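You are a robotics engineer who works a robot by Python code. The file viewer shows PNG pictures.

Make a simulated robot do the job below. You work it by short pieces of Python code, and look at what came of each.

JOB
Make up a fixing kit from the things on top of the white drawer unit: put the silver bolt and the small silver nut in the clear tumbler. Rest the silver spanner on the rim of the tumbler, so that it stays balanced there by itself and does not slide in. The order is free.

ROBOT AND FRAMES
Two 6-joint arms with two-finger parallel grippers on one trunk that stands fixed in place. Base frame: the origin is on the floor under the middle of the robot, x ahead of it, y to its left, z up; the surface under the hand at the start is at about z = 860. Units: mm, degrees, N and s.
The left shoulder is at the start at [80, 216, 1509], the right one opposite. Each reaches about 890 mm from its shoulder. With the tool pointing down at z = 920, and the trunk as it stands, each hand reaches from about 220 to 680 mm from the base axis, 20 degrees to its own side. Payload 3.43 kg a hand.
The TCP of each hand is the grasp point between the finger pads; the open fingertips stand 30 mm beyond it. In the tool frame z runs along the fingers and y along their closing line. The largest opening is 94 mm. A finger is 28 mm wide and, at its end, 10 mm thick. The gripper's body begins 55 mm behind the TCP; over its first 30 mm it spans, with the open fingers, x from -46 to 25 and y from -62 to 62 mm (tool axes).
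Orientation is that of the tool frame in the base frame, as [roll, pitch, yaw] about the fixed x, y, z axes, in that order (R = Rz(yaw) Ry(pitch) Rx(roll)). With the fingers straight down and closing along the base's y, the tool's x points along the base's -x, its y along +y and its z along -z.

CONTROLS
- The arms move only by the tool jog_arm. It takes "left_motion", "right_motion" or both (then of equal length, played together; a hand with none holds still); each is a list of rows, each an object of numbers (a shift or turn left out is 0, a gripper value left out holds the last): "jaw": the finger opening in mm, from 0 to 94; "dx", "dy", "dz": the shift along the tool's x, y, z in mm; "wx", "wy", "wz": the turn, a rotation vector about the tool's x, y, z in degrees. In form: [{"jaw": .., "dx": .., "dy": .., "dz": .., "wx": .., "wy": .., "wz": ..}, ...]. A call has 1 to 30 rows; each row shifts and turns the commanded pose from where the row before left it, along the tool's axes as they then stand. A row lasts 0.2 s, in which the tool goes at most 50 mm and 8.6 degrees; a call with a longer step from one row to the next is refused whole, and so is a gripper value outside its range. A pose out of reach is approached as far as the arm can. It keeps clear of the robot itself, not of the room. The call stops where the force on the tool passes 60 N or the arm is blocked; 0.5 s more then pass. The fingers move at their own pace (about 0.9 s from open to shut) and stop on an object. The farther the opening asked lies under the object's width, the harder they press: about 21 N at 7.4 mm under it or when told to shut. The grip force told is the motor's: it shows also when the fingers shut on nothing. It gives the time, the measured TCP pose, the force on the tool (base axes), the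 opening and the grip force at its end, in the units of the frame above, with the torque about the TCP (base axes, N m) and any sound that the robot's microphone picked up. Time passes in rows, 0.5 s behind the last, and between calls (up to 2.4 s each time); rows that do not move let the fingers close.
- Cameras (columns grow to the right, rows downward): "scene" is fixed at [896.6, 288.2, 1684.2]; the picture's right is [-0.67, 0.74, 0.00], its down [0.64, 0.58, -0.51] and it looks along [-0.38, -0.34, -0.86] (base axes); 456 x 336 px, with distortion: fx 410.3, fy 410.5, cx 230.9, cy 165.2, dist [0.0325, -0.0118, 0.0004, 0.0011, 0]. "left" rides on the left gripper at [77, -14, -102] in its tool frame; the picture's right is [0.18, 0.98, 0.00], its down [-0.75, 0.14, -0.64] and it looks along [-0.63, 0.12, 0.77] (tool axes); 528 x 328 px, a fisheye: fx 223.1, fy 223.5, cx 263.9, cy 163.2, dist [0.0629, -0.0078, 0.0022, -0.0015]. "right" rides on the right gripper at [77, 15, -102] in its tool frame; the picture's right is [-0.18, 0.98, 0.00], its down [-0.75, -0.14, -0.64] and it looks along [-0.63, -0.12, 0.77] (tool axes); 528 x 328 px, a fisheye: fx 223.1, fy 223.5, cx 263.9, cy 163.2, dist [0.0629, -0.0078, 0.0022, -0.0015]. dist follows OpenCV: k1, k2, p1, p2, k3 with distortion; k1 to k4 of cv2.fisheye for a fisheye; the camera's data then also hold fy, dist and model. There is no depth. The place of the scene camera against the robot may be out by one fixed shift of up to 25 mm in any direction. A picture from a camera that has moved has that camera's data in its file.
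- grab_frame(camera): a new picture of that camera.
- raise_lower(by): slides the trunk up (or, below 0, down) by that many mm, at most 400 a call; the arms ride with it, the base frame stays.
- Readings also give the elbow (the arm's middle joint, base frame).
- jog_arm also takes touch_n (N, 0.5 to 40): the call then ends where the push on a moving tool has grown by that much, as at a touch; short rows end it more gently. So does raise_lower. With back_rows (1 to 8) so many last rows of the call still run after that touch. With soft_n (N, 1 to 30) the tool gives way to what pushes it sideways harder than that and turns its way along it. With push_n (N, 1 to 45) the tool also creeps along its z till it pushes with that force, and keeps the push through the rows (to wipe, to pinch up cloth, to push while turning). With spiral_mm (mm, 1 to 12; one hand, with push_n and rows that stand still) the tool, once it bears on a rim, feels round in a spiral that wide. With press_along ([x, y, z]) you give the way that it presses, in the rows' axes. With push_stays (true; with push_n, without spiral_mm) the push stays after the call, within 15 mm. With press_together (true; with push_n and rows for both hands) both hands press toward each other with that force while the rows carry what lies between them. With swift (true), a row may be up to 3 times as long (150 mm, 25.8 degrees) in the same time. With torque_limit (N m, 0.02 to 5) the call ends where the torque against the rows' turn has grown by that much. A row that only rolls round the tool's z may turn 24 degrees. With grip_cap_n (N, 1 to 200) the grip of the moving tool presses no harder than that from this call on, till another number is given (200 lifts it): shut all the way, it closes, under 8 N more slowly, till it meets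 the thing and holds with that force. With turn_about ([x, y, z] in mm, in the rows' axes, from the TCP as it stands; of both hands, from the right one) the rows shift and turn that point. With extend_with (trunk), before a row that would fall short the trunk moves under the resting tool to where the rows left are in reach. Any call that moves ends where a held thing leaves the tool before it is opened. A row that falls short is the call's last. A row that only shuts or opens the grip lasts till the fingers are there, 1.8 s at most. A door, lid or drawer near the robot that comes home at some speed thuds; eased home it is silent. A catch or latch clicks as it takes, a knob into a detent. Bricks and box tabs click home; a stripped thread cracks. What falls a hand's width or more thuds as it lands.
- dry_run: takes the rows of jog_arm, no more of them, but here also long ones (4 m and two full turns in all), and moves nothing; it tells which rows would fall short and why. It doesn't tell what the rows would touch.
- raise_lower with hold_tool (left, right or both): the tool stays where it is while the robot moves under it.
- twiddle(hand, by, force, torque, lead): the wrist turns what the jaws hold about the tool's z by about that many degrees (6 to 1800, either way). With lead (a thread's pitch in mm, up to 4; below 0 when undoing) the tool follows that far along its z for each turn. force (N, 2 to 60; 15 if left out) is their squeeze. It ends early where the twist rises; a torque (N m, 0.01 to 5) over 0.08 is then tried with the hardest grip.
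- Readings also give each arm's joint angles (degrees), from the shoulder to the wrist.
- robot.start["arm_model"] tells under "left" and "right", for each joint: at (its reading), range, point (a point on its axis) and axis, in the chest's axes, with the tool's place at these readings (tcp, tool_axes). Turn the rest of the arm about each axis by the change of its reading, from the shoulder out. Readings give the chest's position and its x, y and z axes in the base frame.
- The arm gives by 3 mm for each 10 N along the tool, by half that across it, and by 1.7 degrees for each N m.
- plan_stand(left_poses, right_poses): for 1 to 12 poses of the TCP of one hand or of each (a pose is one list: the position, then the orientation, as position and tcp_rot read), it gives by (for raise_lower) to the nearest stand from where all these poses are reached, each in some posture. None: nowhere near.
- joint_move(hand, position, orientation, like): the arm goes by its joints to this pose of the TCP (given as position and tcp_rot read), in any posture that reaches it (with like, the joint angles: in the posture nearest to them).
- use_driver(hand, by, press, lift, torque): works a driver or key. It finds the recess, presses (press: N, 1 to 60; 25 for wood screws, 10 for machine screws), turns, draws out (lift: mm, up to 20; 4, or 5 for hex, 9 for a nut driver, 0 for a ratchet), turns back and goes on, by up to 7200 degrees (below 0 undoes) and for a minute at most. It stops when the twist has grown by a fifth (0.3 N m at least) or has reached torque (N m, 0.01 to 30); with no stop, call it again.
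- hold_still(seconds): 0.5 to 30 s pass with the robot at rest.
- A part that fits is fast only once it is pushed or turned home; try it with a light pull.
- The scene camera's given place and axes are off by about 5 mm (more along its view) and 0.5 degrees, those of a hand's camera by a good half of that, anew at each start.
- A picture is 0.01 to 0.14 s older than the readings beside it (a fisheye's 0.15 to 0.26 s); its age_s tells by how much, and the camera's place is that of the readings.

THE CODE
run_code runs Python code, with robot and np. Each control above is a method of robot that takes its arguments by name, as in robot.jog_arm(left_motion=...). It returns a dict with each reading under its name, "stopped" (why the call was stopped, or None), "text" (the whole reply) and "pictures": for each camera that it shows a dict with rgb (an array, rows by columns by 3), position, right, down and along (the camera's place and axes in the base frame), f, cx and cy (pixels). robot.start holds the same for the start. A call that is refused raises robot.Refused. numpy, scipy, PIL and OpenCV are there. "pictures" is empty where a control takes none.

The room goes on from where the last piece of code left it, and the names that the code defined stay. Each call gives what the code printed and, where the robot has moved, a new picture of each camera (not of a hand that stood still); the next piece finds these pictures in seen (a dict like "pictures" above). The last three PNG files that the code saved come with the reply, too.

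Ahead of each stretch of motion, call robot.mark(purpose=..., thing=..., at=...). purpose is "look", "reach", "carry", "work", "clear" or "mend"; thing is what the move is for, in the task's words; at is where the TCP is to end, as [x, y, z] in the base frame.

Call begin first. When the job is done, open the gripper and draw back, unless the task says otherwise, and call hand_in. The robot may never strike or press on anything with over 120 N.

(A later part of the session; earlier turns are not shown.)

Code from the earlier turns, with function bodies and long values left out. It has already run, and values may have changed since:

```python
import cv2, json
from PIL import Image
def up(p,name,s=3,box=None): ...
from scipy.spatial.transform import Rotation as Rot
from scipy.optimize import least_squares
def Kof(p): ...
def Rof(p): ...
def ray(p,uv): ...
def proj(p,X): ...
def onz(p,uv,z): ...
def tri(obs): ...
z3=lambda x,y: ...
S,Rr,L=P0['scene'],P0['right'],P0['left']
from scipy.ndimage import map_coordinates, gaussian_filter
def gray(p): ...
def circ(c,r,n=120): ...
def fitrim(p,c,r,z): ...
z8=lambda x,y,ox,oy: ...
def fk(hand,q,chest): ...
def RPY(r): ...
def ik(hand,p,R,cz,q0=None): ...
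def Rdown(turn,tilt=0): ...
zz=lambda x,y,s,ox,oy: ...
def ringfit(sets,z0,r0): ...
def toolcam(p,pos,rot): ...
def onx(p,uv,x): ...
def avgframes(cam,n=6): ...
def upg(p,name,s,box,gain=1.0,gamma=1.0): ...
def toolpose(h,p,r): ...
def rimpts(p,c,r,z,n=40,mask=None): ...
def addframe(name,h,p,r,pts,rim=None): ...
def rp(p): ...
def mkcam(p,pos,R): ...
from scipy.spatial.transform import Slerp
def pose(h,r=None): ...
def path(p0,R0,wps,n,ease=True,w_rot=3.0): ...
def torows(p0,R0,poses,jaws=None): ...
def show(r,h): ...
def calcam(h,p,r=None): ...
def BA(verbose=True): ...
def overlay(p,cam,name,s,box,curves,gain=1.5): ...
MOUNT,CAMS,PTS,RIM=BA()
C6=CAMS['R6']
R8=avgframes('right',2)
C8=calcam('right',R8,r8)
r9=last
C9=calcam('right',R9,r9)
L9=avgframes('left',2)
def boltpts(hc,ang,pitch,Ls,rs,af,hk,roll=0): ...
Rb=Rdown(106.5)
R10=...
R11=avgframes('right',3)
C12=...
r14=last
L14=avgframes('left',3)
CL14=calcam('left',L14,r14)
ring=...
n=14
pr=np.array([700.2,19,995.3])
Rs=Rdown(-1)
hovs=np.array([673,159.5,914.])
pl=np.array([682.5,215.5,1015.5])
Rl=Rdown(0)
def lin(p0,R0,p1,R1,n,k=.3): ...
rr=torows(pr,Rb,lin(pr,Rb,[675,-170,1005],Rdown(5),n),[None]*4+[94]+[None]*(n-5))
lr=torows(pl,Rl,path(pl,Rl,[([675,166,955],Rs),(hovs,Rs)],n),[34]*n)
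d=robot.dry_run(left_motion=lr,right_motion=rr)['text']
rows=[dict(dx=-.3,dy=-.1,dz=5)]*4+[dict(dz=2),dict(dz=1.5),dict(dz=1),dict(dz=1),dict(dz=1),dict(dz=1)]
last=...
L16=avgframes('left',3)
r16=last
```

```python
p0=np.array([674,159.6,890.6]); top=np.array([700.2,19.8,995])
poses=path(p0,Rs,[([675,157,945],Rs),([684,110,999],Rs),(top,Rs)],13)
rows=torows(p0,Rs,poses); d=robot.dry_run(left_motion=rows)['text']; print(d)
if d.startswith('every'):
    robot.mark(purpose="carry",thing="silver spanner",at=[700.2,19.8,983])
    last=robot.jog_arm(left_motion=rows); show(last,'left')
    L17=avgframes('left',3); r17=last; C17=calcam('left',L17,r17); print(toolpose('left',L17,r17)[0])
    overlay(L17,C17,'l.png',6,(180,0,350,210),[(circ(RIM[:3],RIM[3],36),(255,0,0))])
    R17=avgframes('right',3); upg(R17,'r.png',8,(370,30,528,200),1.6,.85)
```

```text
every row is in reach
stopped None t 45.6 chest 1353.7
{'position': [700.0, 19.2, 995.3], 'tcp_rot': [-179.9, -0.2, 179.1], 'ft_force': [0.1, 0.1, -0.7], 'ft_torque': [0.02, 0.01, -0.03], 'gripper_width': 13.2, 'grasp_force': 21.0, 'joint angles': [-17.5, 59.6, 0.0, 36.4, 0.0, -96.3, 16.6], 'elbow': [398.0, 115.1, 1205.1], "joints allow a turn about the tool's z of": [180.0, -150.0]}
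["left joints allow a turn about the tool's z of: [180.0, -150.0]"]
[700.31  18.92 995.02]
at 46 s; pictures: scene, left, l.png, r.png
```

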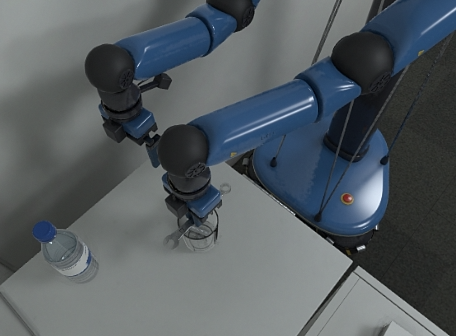

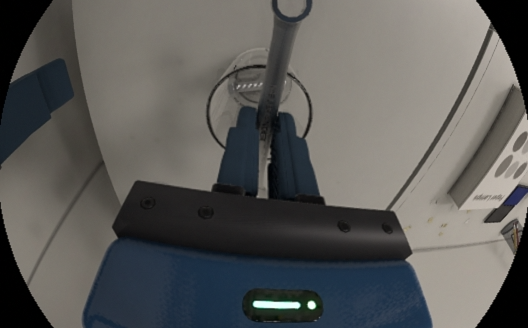

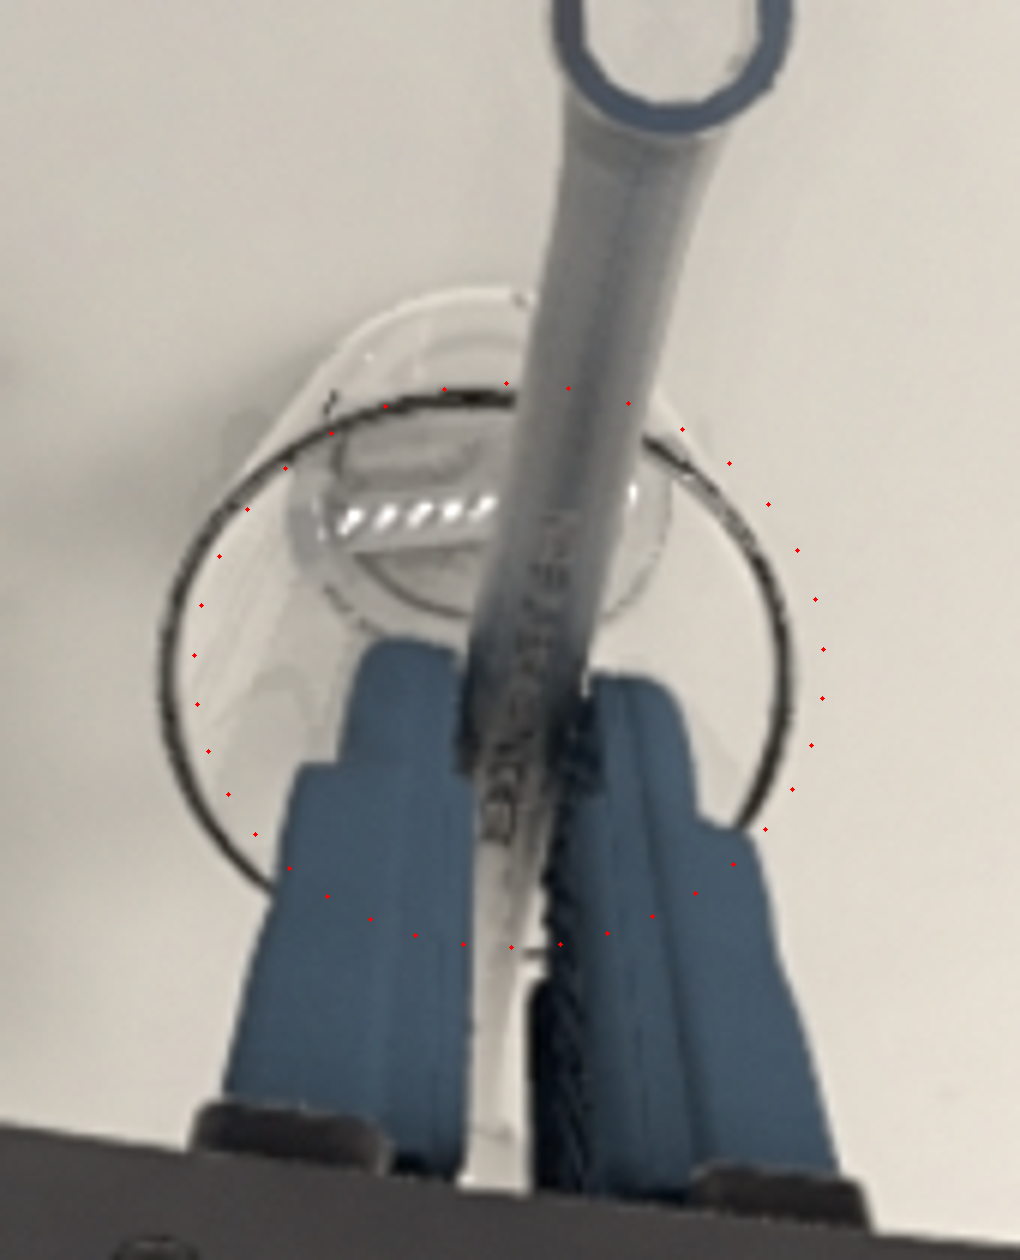

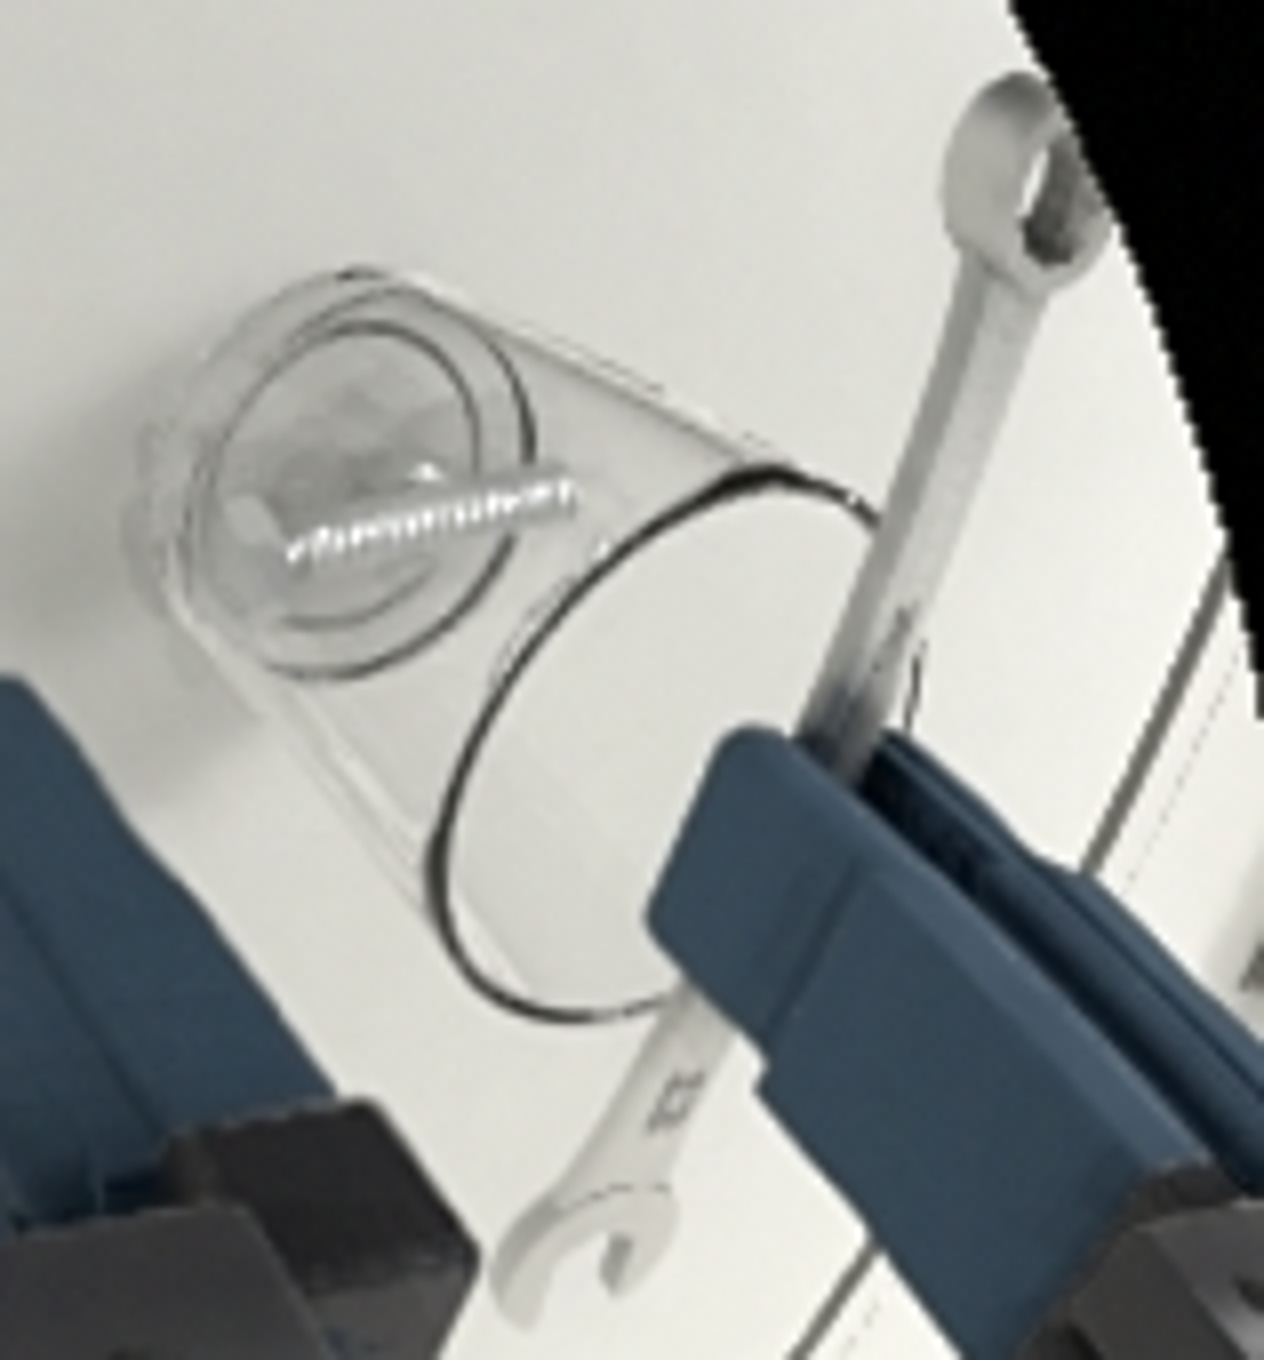

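```python
pts=[(470,398),(400,407),(330,435),(270,474),(215,533),(180,600),(166,680),(176,760),(212,835),(262,884),(665,452),(720,500),(765,570),(785,670),(778,750),(752,815),(535,953)]
X=onz(C17,[zz(x,y,6,180,0) for x,y in pts],952.5)
o=least_squares(lambda v:np.hypot(X[:,0]-v[0],X[:,1]-v[1])-v[2],[700,19,39]); P=toolpose('left',L17,r17)[0]; print(o.x,P)
dxy=Rs.T@np.r_[(o.x[:2]-P[:2])*0.85,0]; print(dxy)
rows=[dict(dx=float(dxy[0]/2),dy=float(dxy[1]/2),dz=3)]*2+[dict(dz=2),dict(dz=1.5)]+[dict(dz=1)]*8
last=robot.jog_arm(left_motion=rows,touch_n=2.0); show(last,'left')
L18=avgframes('left',3); r18=last; C18=calcam('left',L18,r18); print(toolpose('left',L18,r18)[0])
upg(L18,'l.png',6,(180,0,350,210),1.6,.85)
R18=avgframes('right',3); upg(R18,'r.png',8,(370,30,528,200),1.6,.85)
```

```text
[702.28  16.13  38.78] [700.31  18.92 995.02]
[-1.72 -2.34 -0.  ]
stopped stopped in row 11 (left hand): the force on the tool changed by as much as was asked; the commanded pose now lies on the row's line, as far along as the tool got t 48.4 chest 1353.6
{'position': [703.3, 17.3, 982.6], 'tcp_rot': [-179.9, -0.2, 179.0], 'ft_force': [0.2, -0.4, -0.8], 'ft_torque': [0.02, 0.02, 0.0], 'gripper_width': 13.2, 'grasp_force': 21.4, 'joint angles': [-17.7, 61.1, 0.0, 31.0, 0.1, -92.4, 16.7], 'elbow': [397.1, 113.1, 1213.5], "joints allow a turn about the tool's z of": [180.0, -150.0]}
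["left joints allow a turn about the tool's z of: [180.0, -150.0]", "stopped in row 11 (left hand): the force on the tool changed by as much as was asked; the commanded pose now lies on the row's line, as far along as the tool got"]
[702.57  16.59 982.27]
at 48 s; pictures: scene, left, l.png, r.png
```

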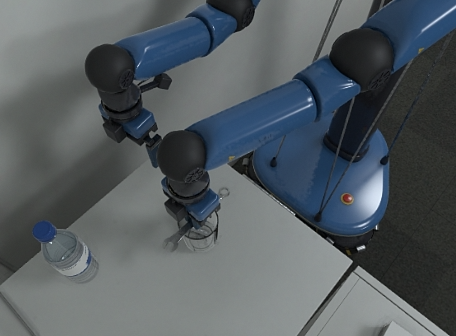

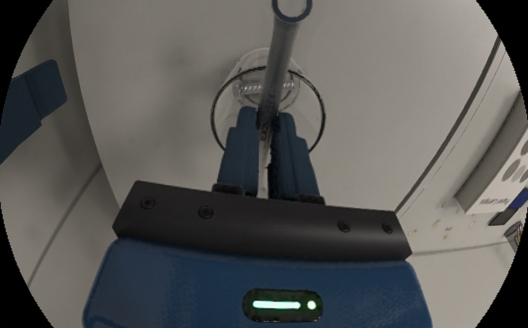

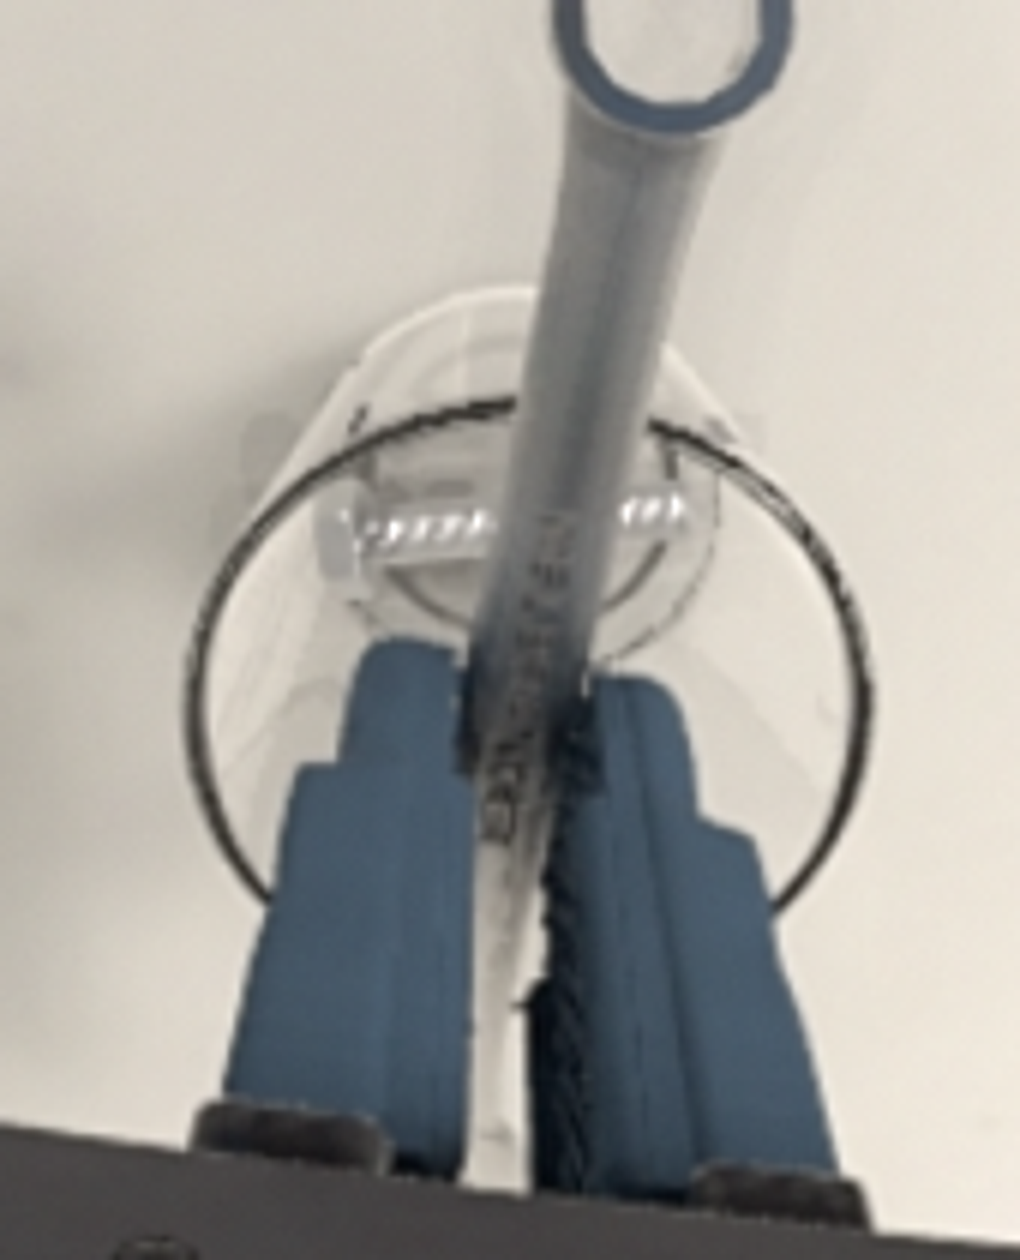

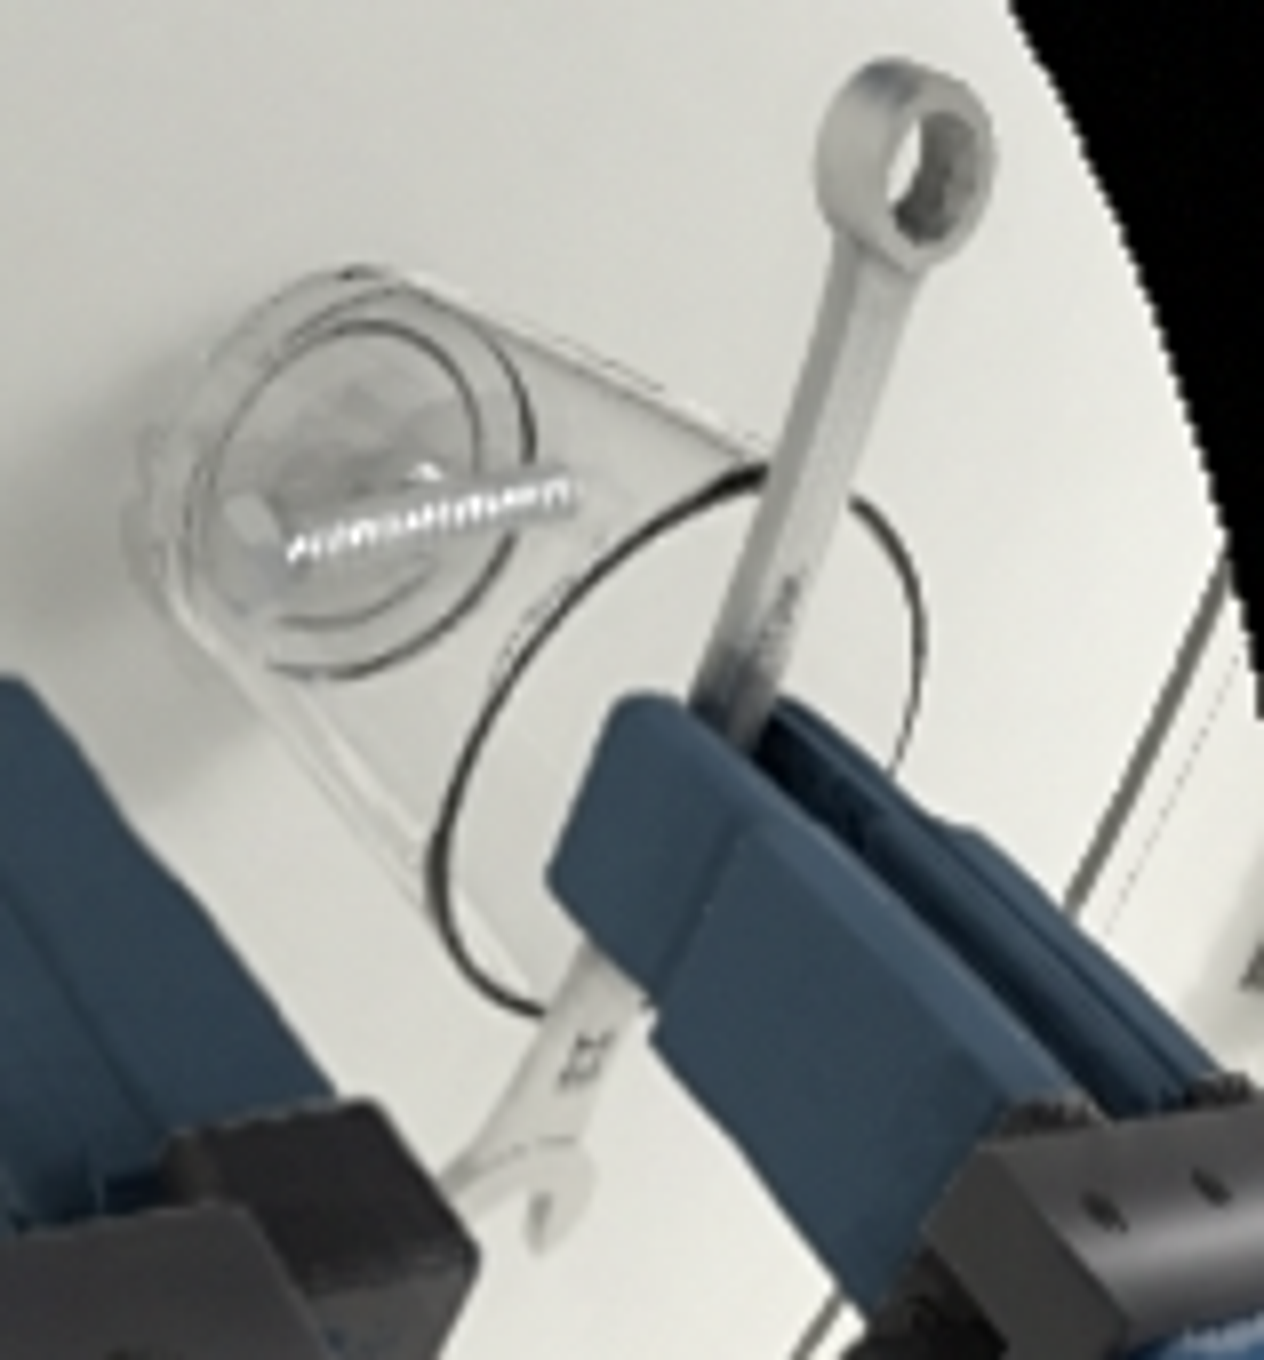

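```python
p0=np.array([702.5,16.7,982.5]); end=np.array([682,190,1030.])
poses=path(p0,Rs,[([702.5,16.7,1012],Rs),([700,50,1032],Rs),(end,Rs)],11)
rows=[dict(jaw=27),dict()]+torows(p0,Rs,poses,[None]*4+[94]+[None]*6)
d=robot.dry_run(left_motion=rows)['text']; print(d, [np.round(p,0).tolist() for p,_ in poses[:5]])
if d.startswith('every'):
    robot.mark(purpose="clear",thing="silver spanner",at=end.tolist())
    last=robot.jog_arm(left_motion=rows); show(last,'left')
    L19=avgframes('left',3); r19=last; upg(L19,'l.png',7,(20,0,200,170),1.6,.85)
    R19=avgframes('right',3); upg(R19,'r.png',8,(370,30,528,200),1.6,.85)
    S19=avgframes('scene',3); upg(S19,'s.png',9,(145,165,265,275),1.4,.9)
```

```text
every row is in reach [[702.0, 17.0, 995.0], [702.0, 17.0, 1010.0], [702.0, 26.0, 1023.0], [700.0, 50.0, 1032.0], [698.0, 72.0, 1032.0]]
stopped None t 51.9 chest 1353.7
{'position': [679.8, 191.8, 1028.9], 'tcp_rot': [-180.0, -0.3, 178.8], 'ft_force': [0.1, 0.6, -0.2], 'ft_torque': [-0.02, -0.02, -0.01], 'gripper_width': 93.5, 'grasp_force': 0.2, 'joint angles': [-2.3, 48.2, 0.0, 65.4, -0.1, -113.8, 1.2], 'elbow': [376.9, 204.9, 1140.6], "joints allow a turn about the tool's z of": [170.0, -170.0]}
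["left joints allow a turn about the tool's z of: [170.0, -170.0]"]
at 52 s; pictures: scene, left, l.png, r.png, s.png
```

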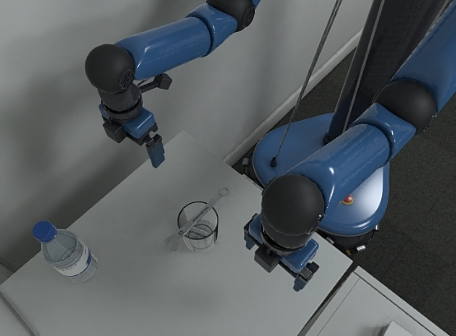

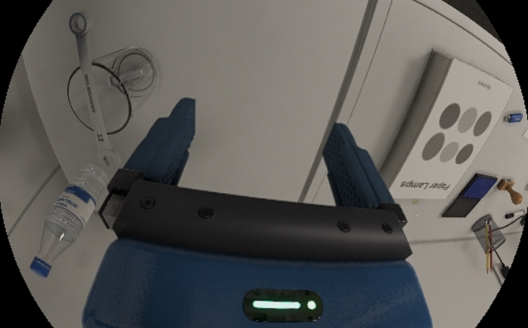

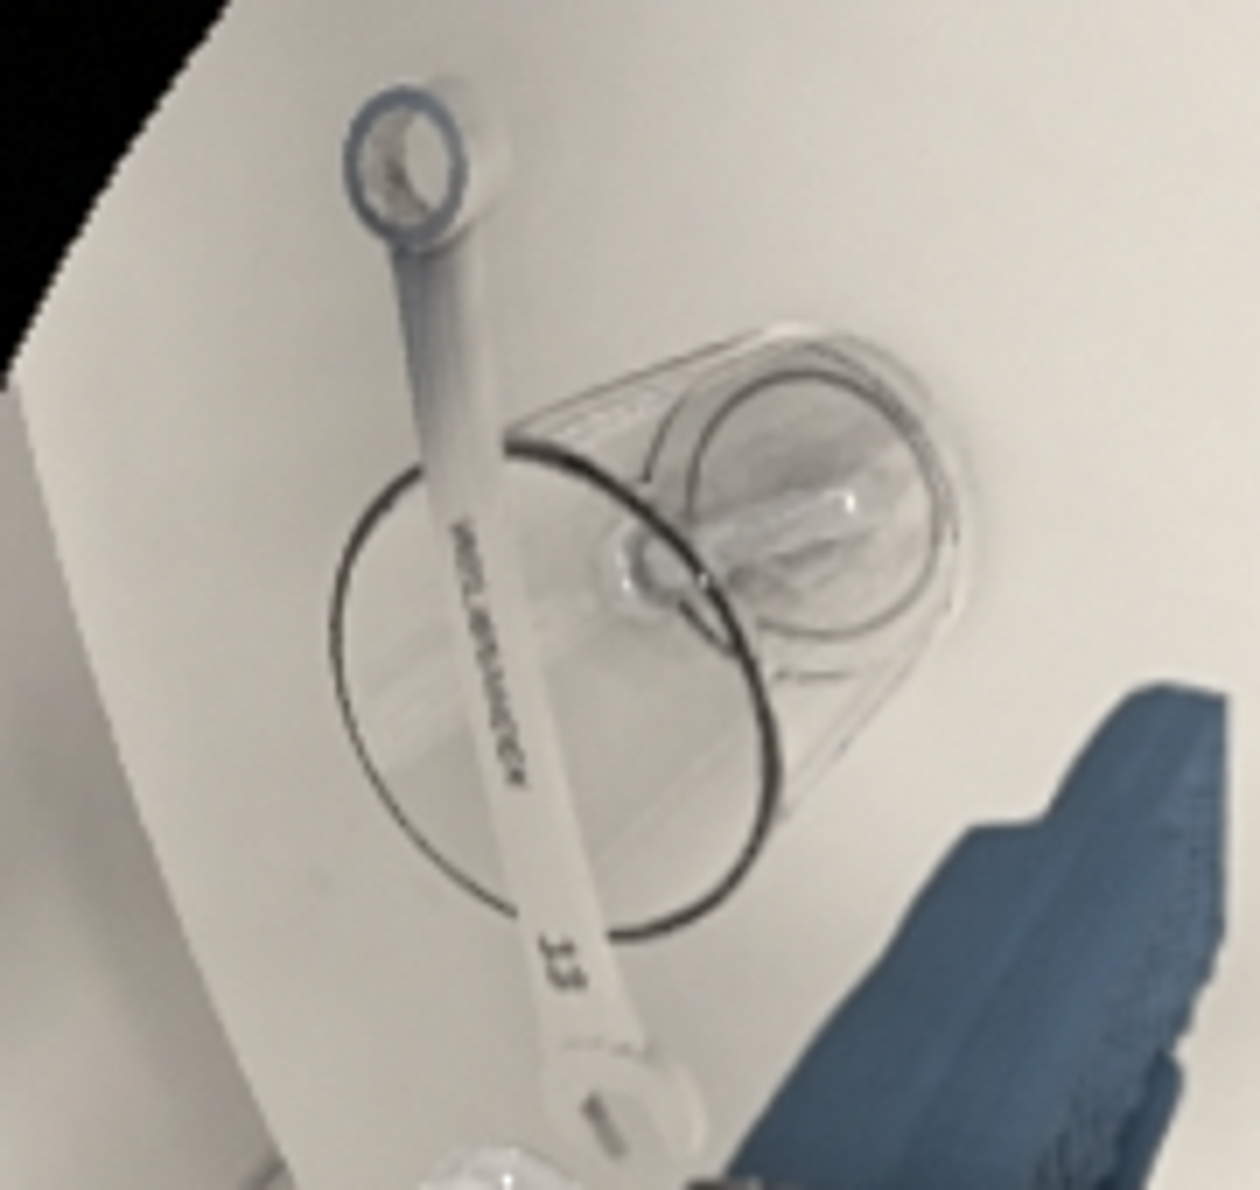

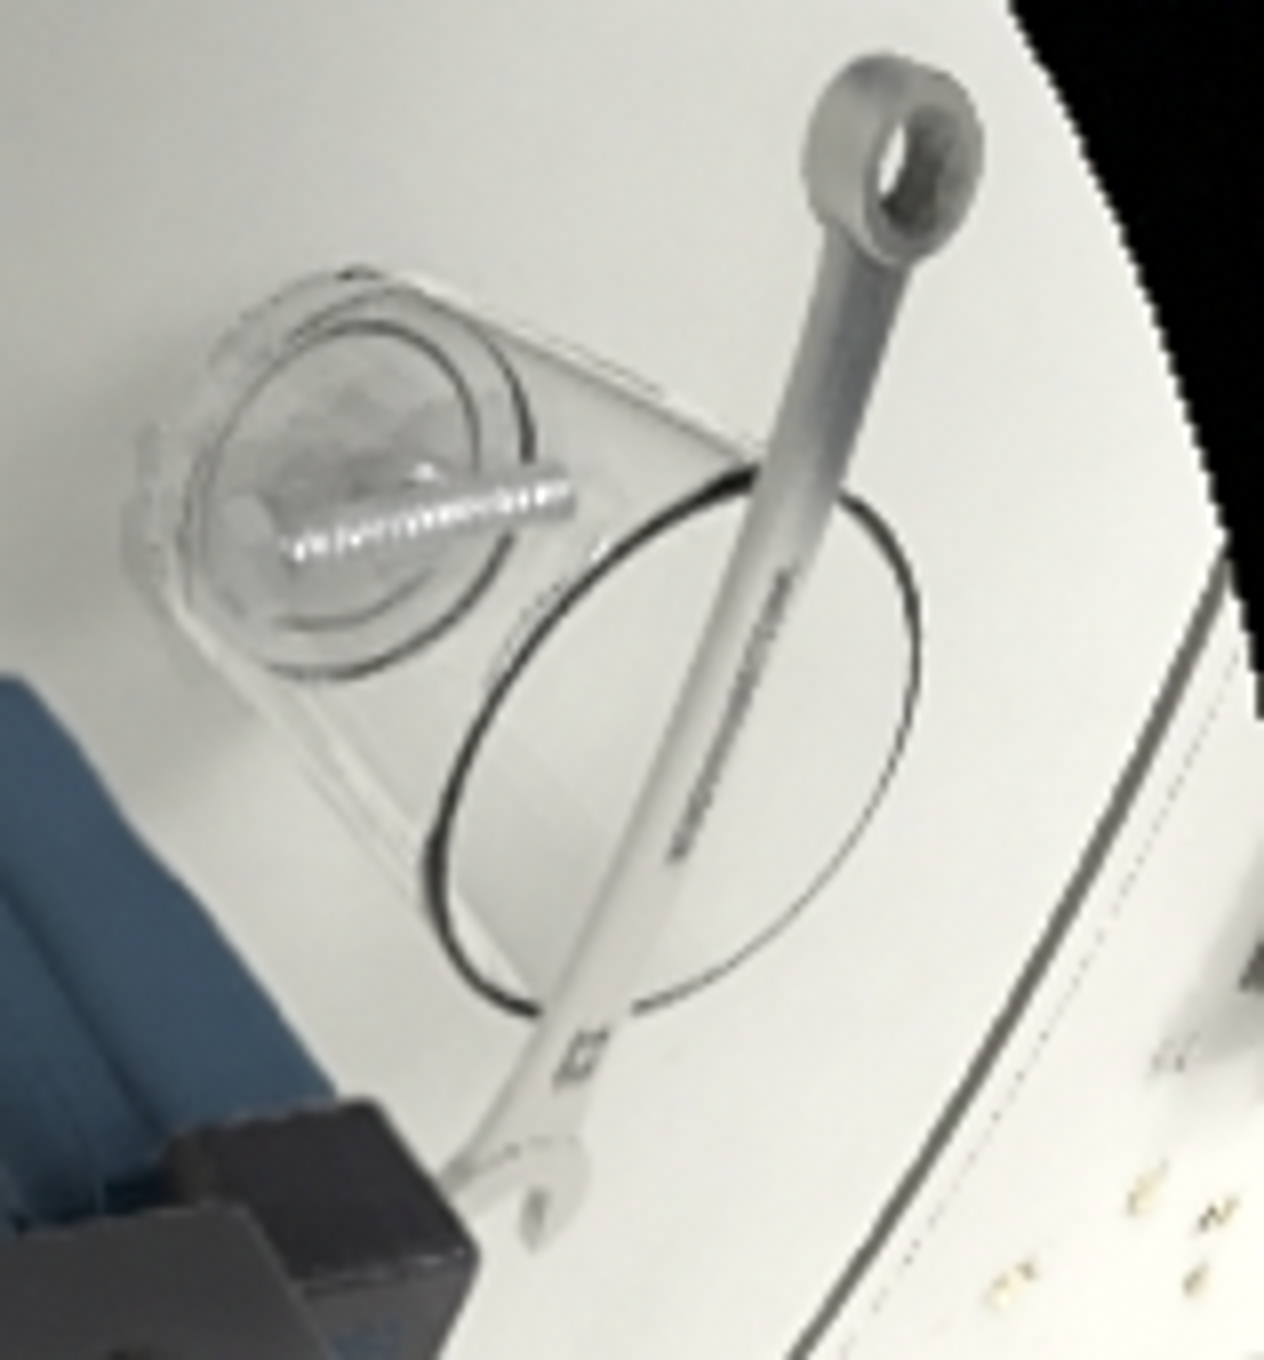

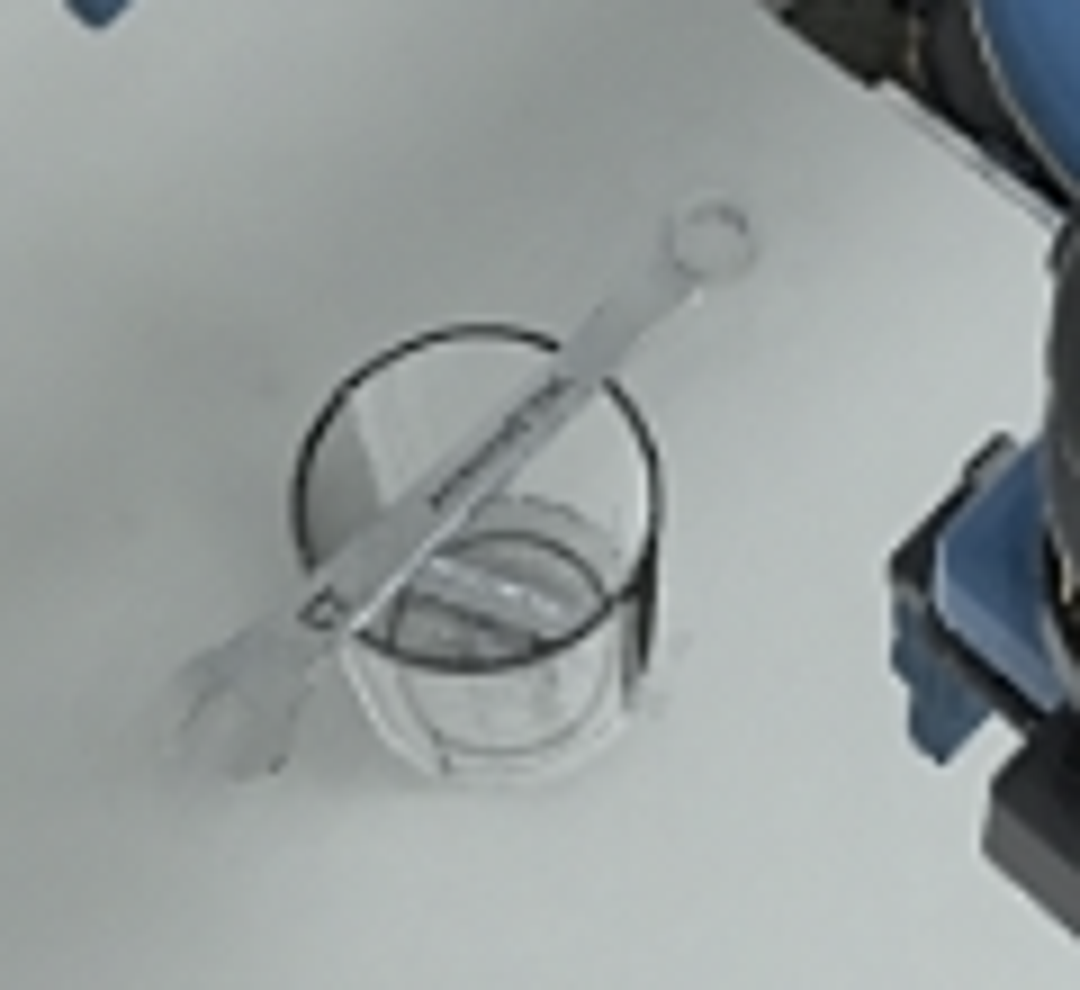

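```python
r=robot.hold_still(seconds=2); print([l for l in r['text'].split('\n') if not l.startswith(('left_','right_'))])
R20=avgframes('right',3); S20=avgframes('scene',3)
a=gray(R19)[30:200,370:510].astype(np.float32); b=gray(R20)[30:200,370:510].astype(np.float32)
print('shift px',cv2.phaseCorrelate(a,b),'max diff',np.abs(gaussian_filter(a-b,1)).max())
upg(R20,'r.png',8,(370,30,528,200),1.6,.85)
Image.fromarray(np.hstack([np.asarray(S['rgb']),S20['rgb'].astype(np.uint8)])).resize((1824,672),Image.BICUBIC).save('s.png')
```

```text
['t: 53.9', 'trunk travel left (down, up): [-686.0, 154.0]', 'chest position: [0.9, 1.1, 1353.7]', 'chest axes: [[1.0, 0.0, -0.0003], [0.0, 1.0, 0.0], [0.0003, 0.0, 1.0]]']
shift px ((-0.01151466599750961, 0.028642676431175573), 0.9837249400071156) max diff 11.105866
at 54 s; pictures: scene, r.png, s.png
```

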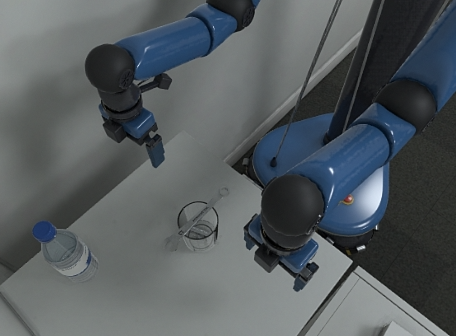

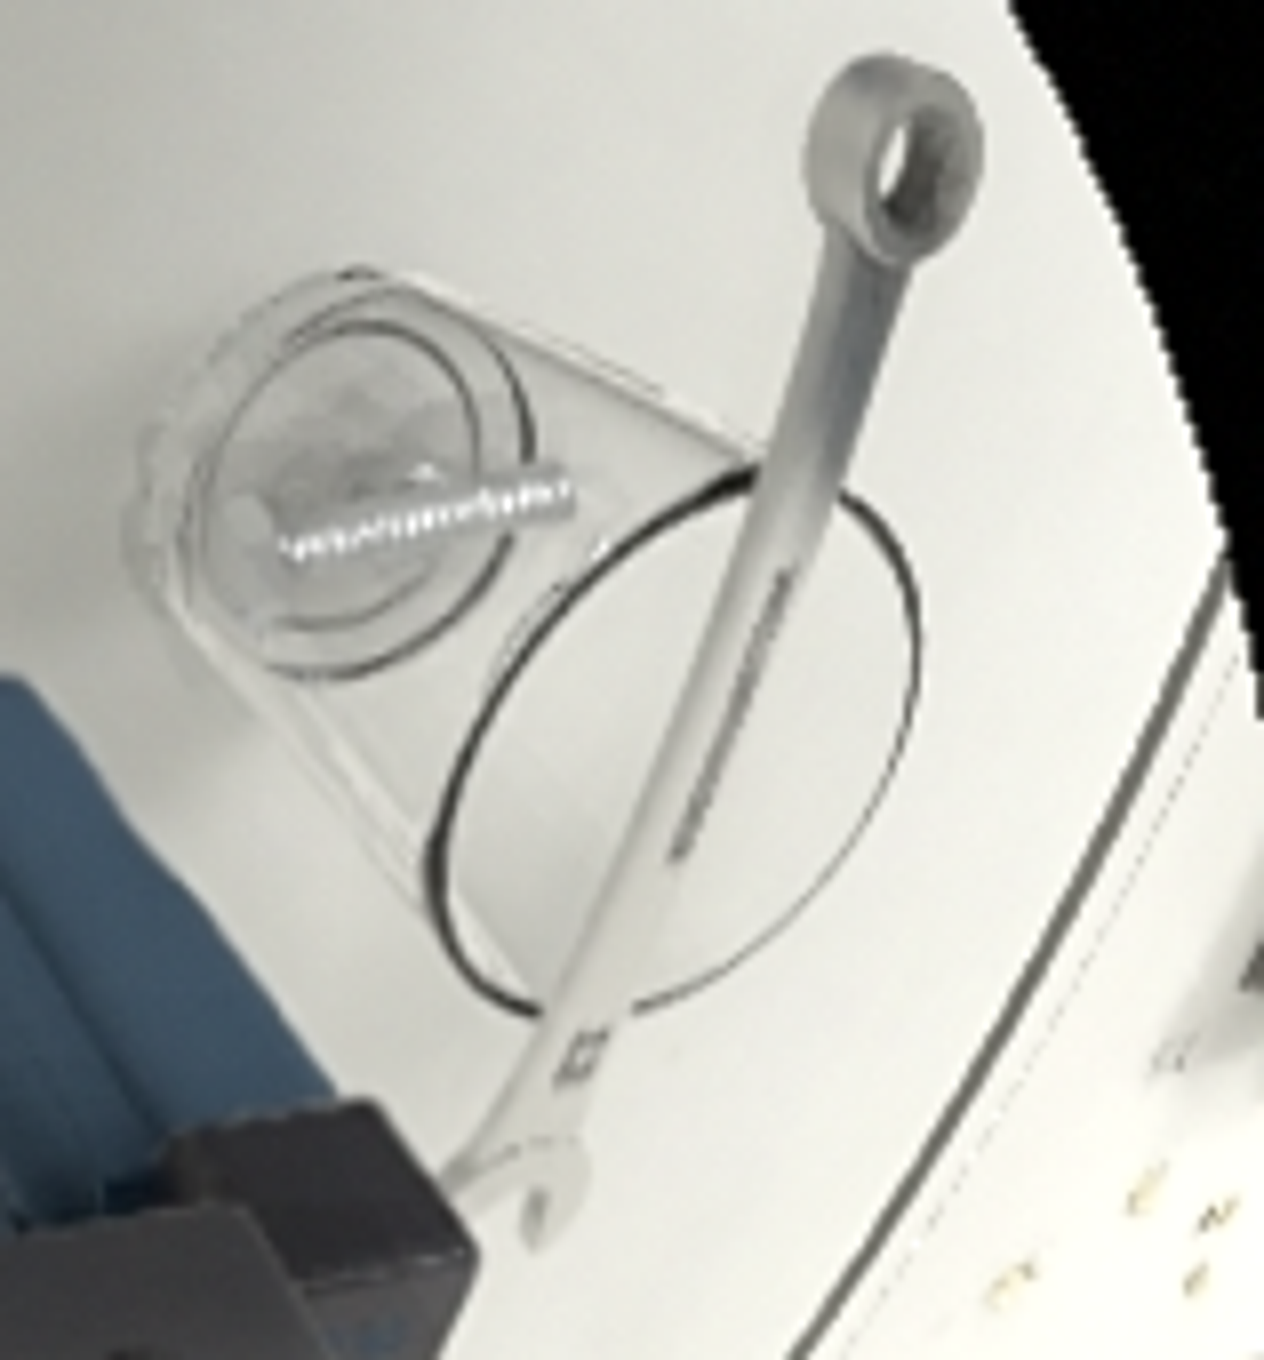

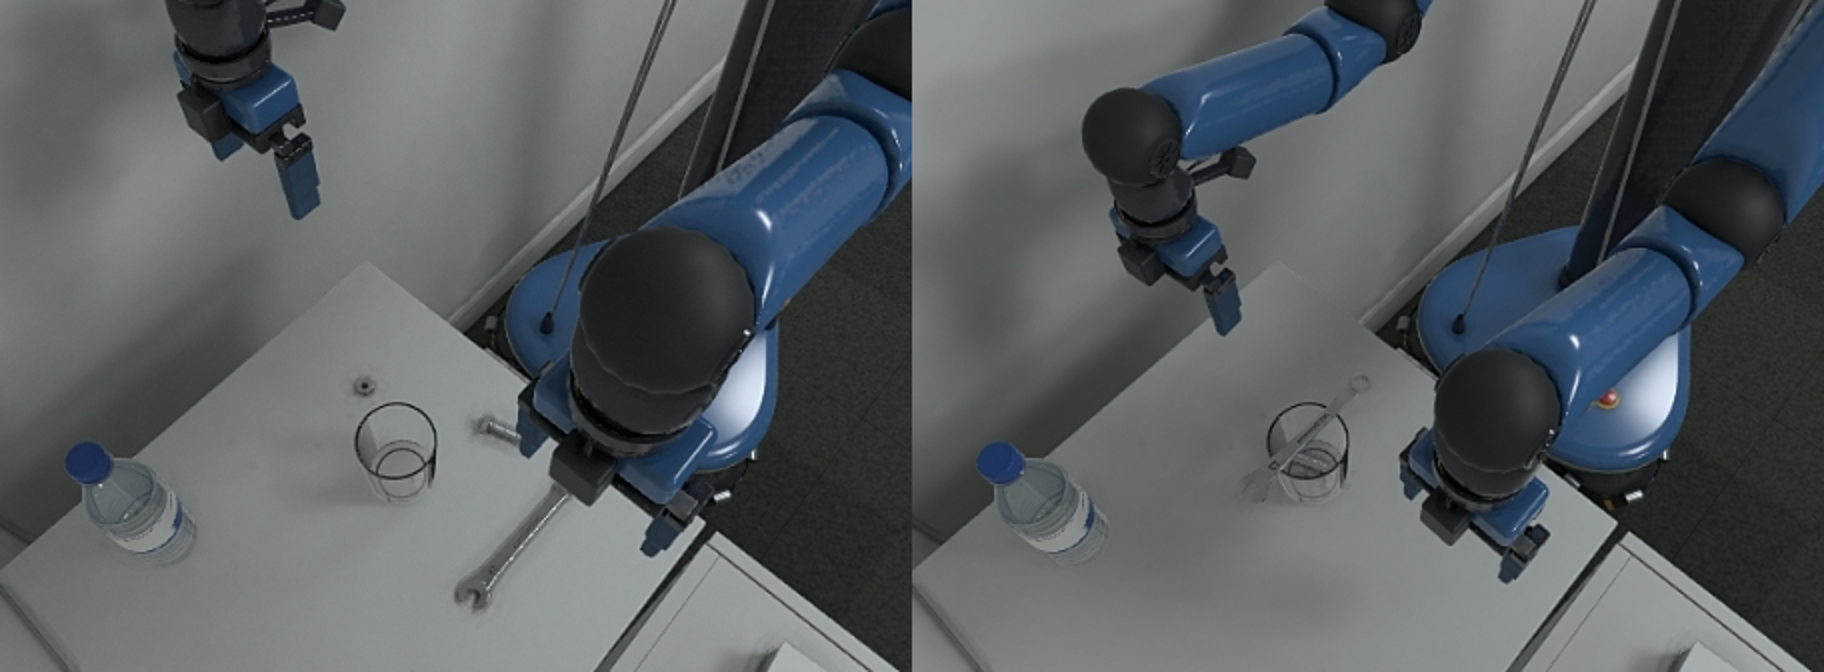

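Request:
hand_in()

```text
Handed in.
```

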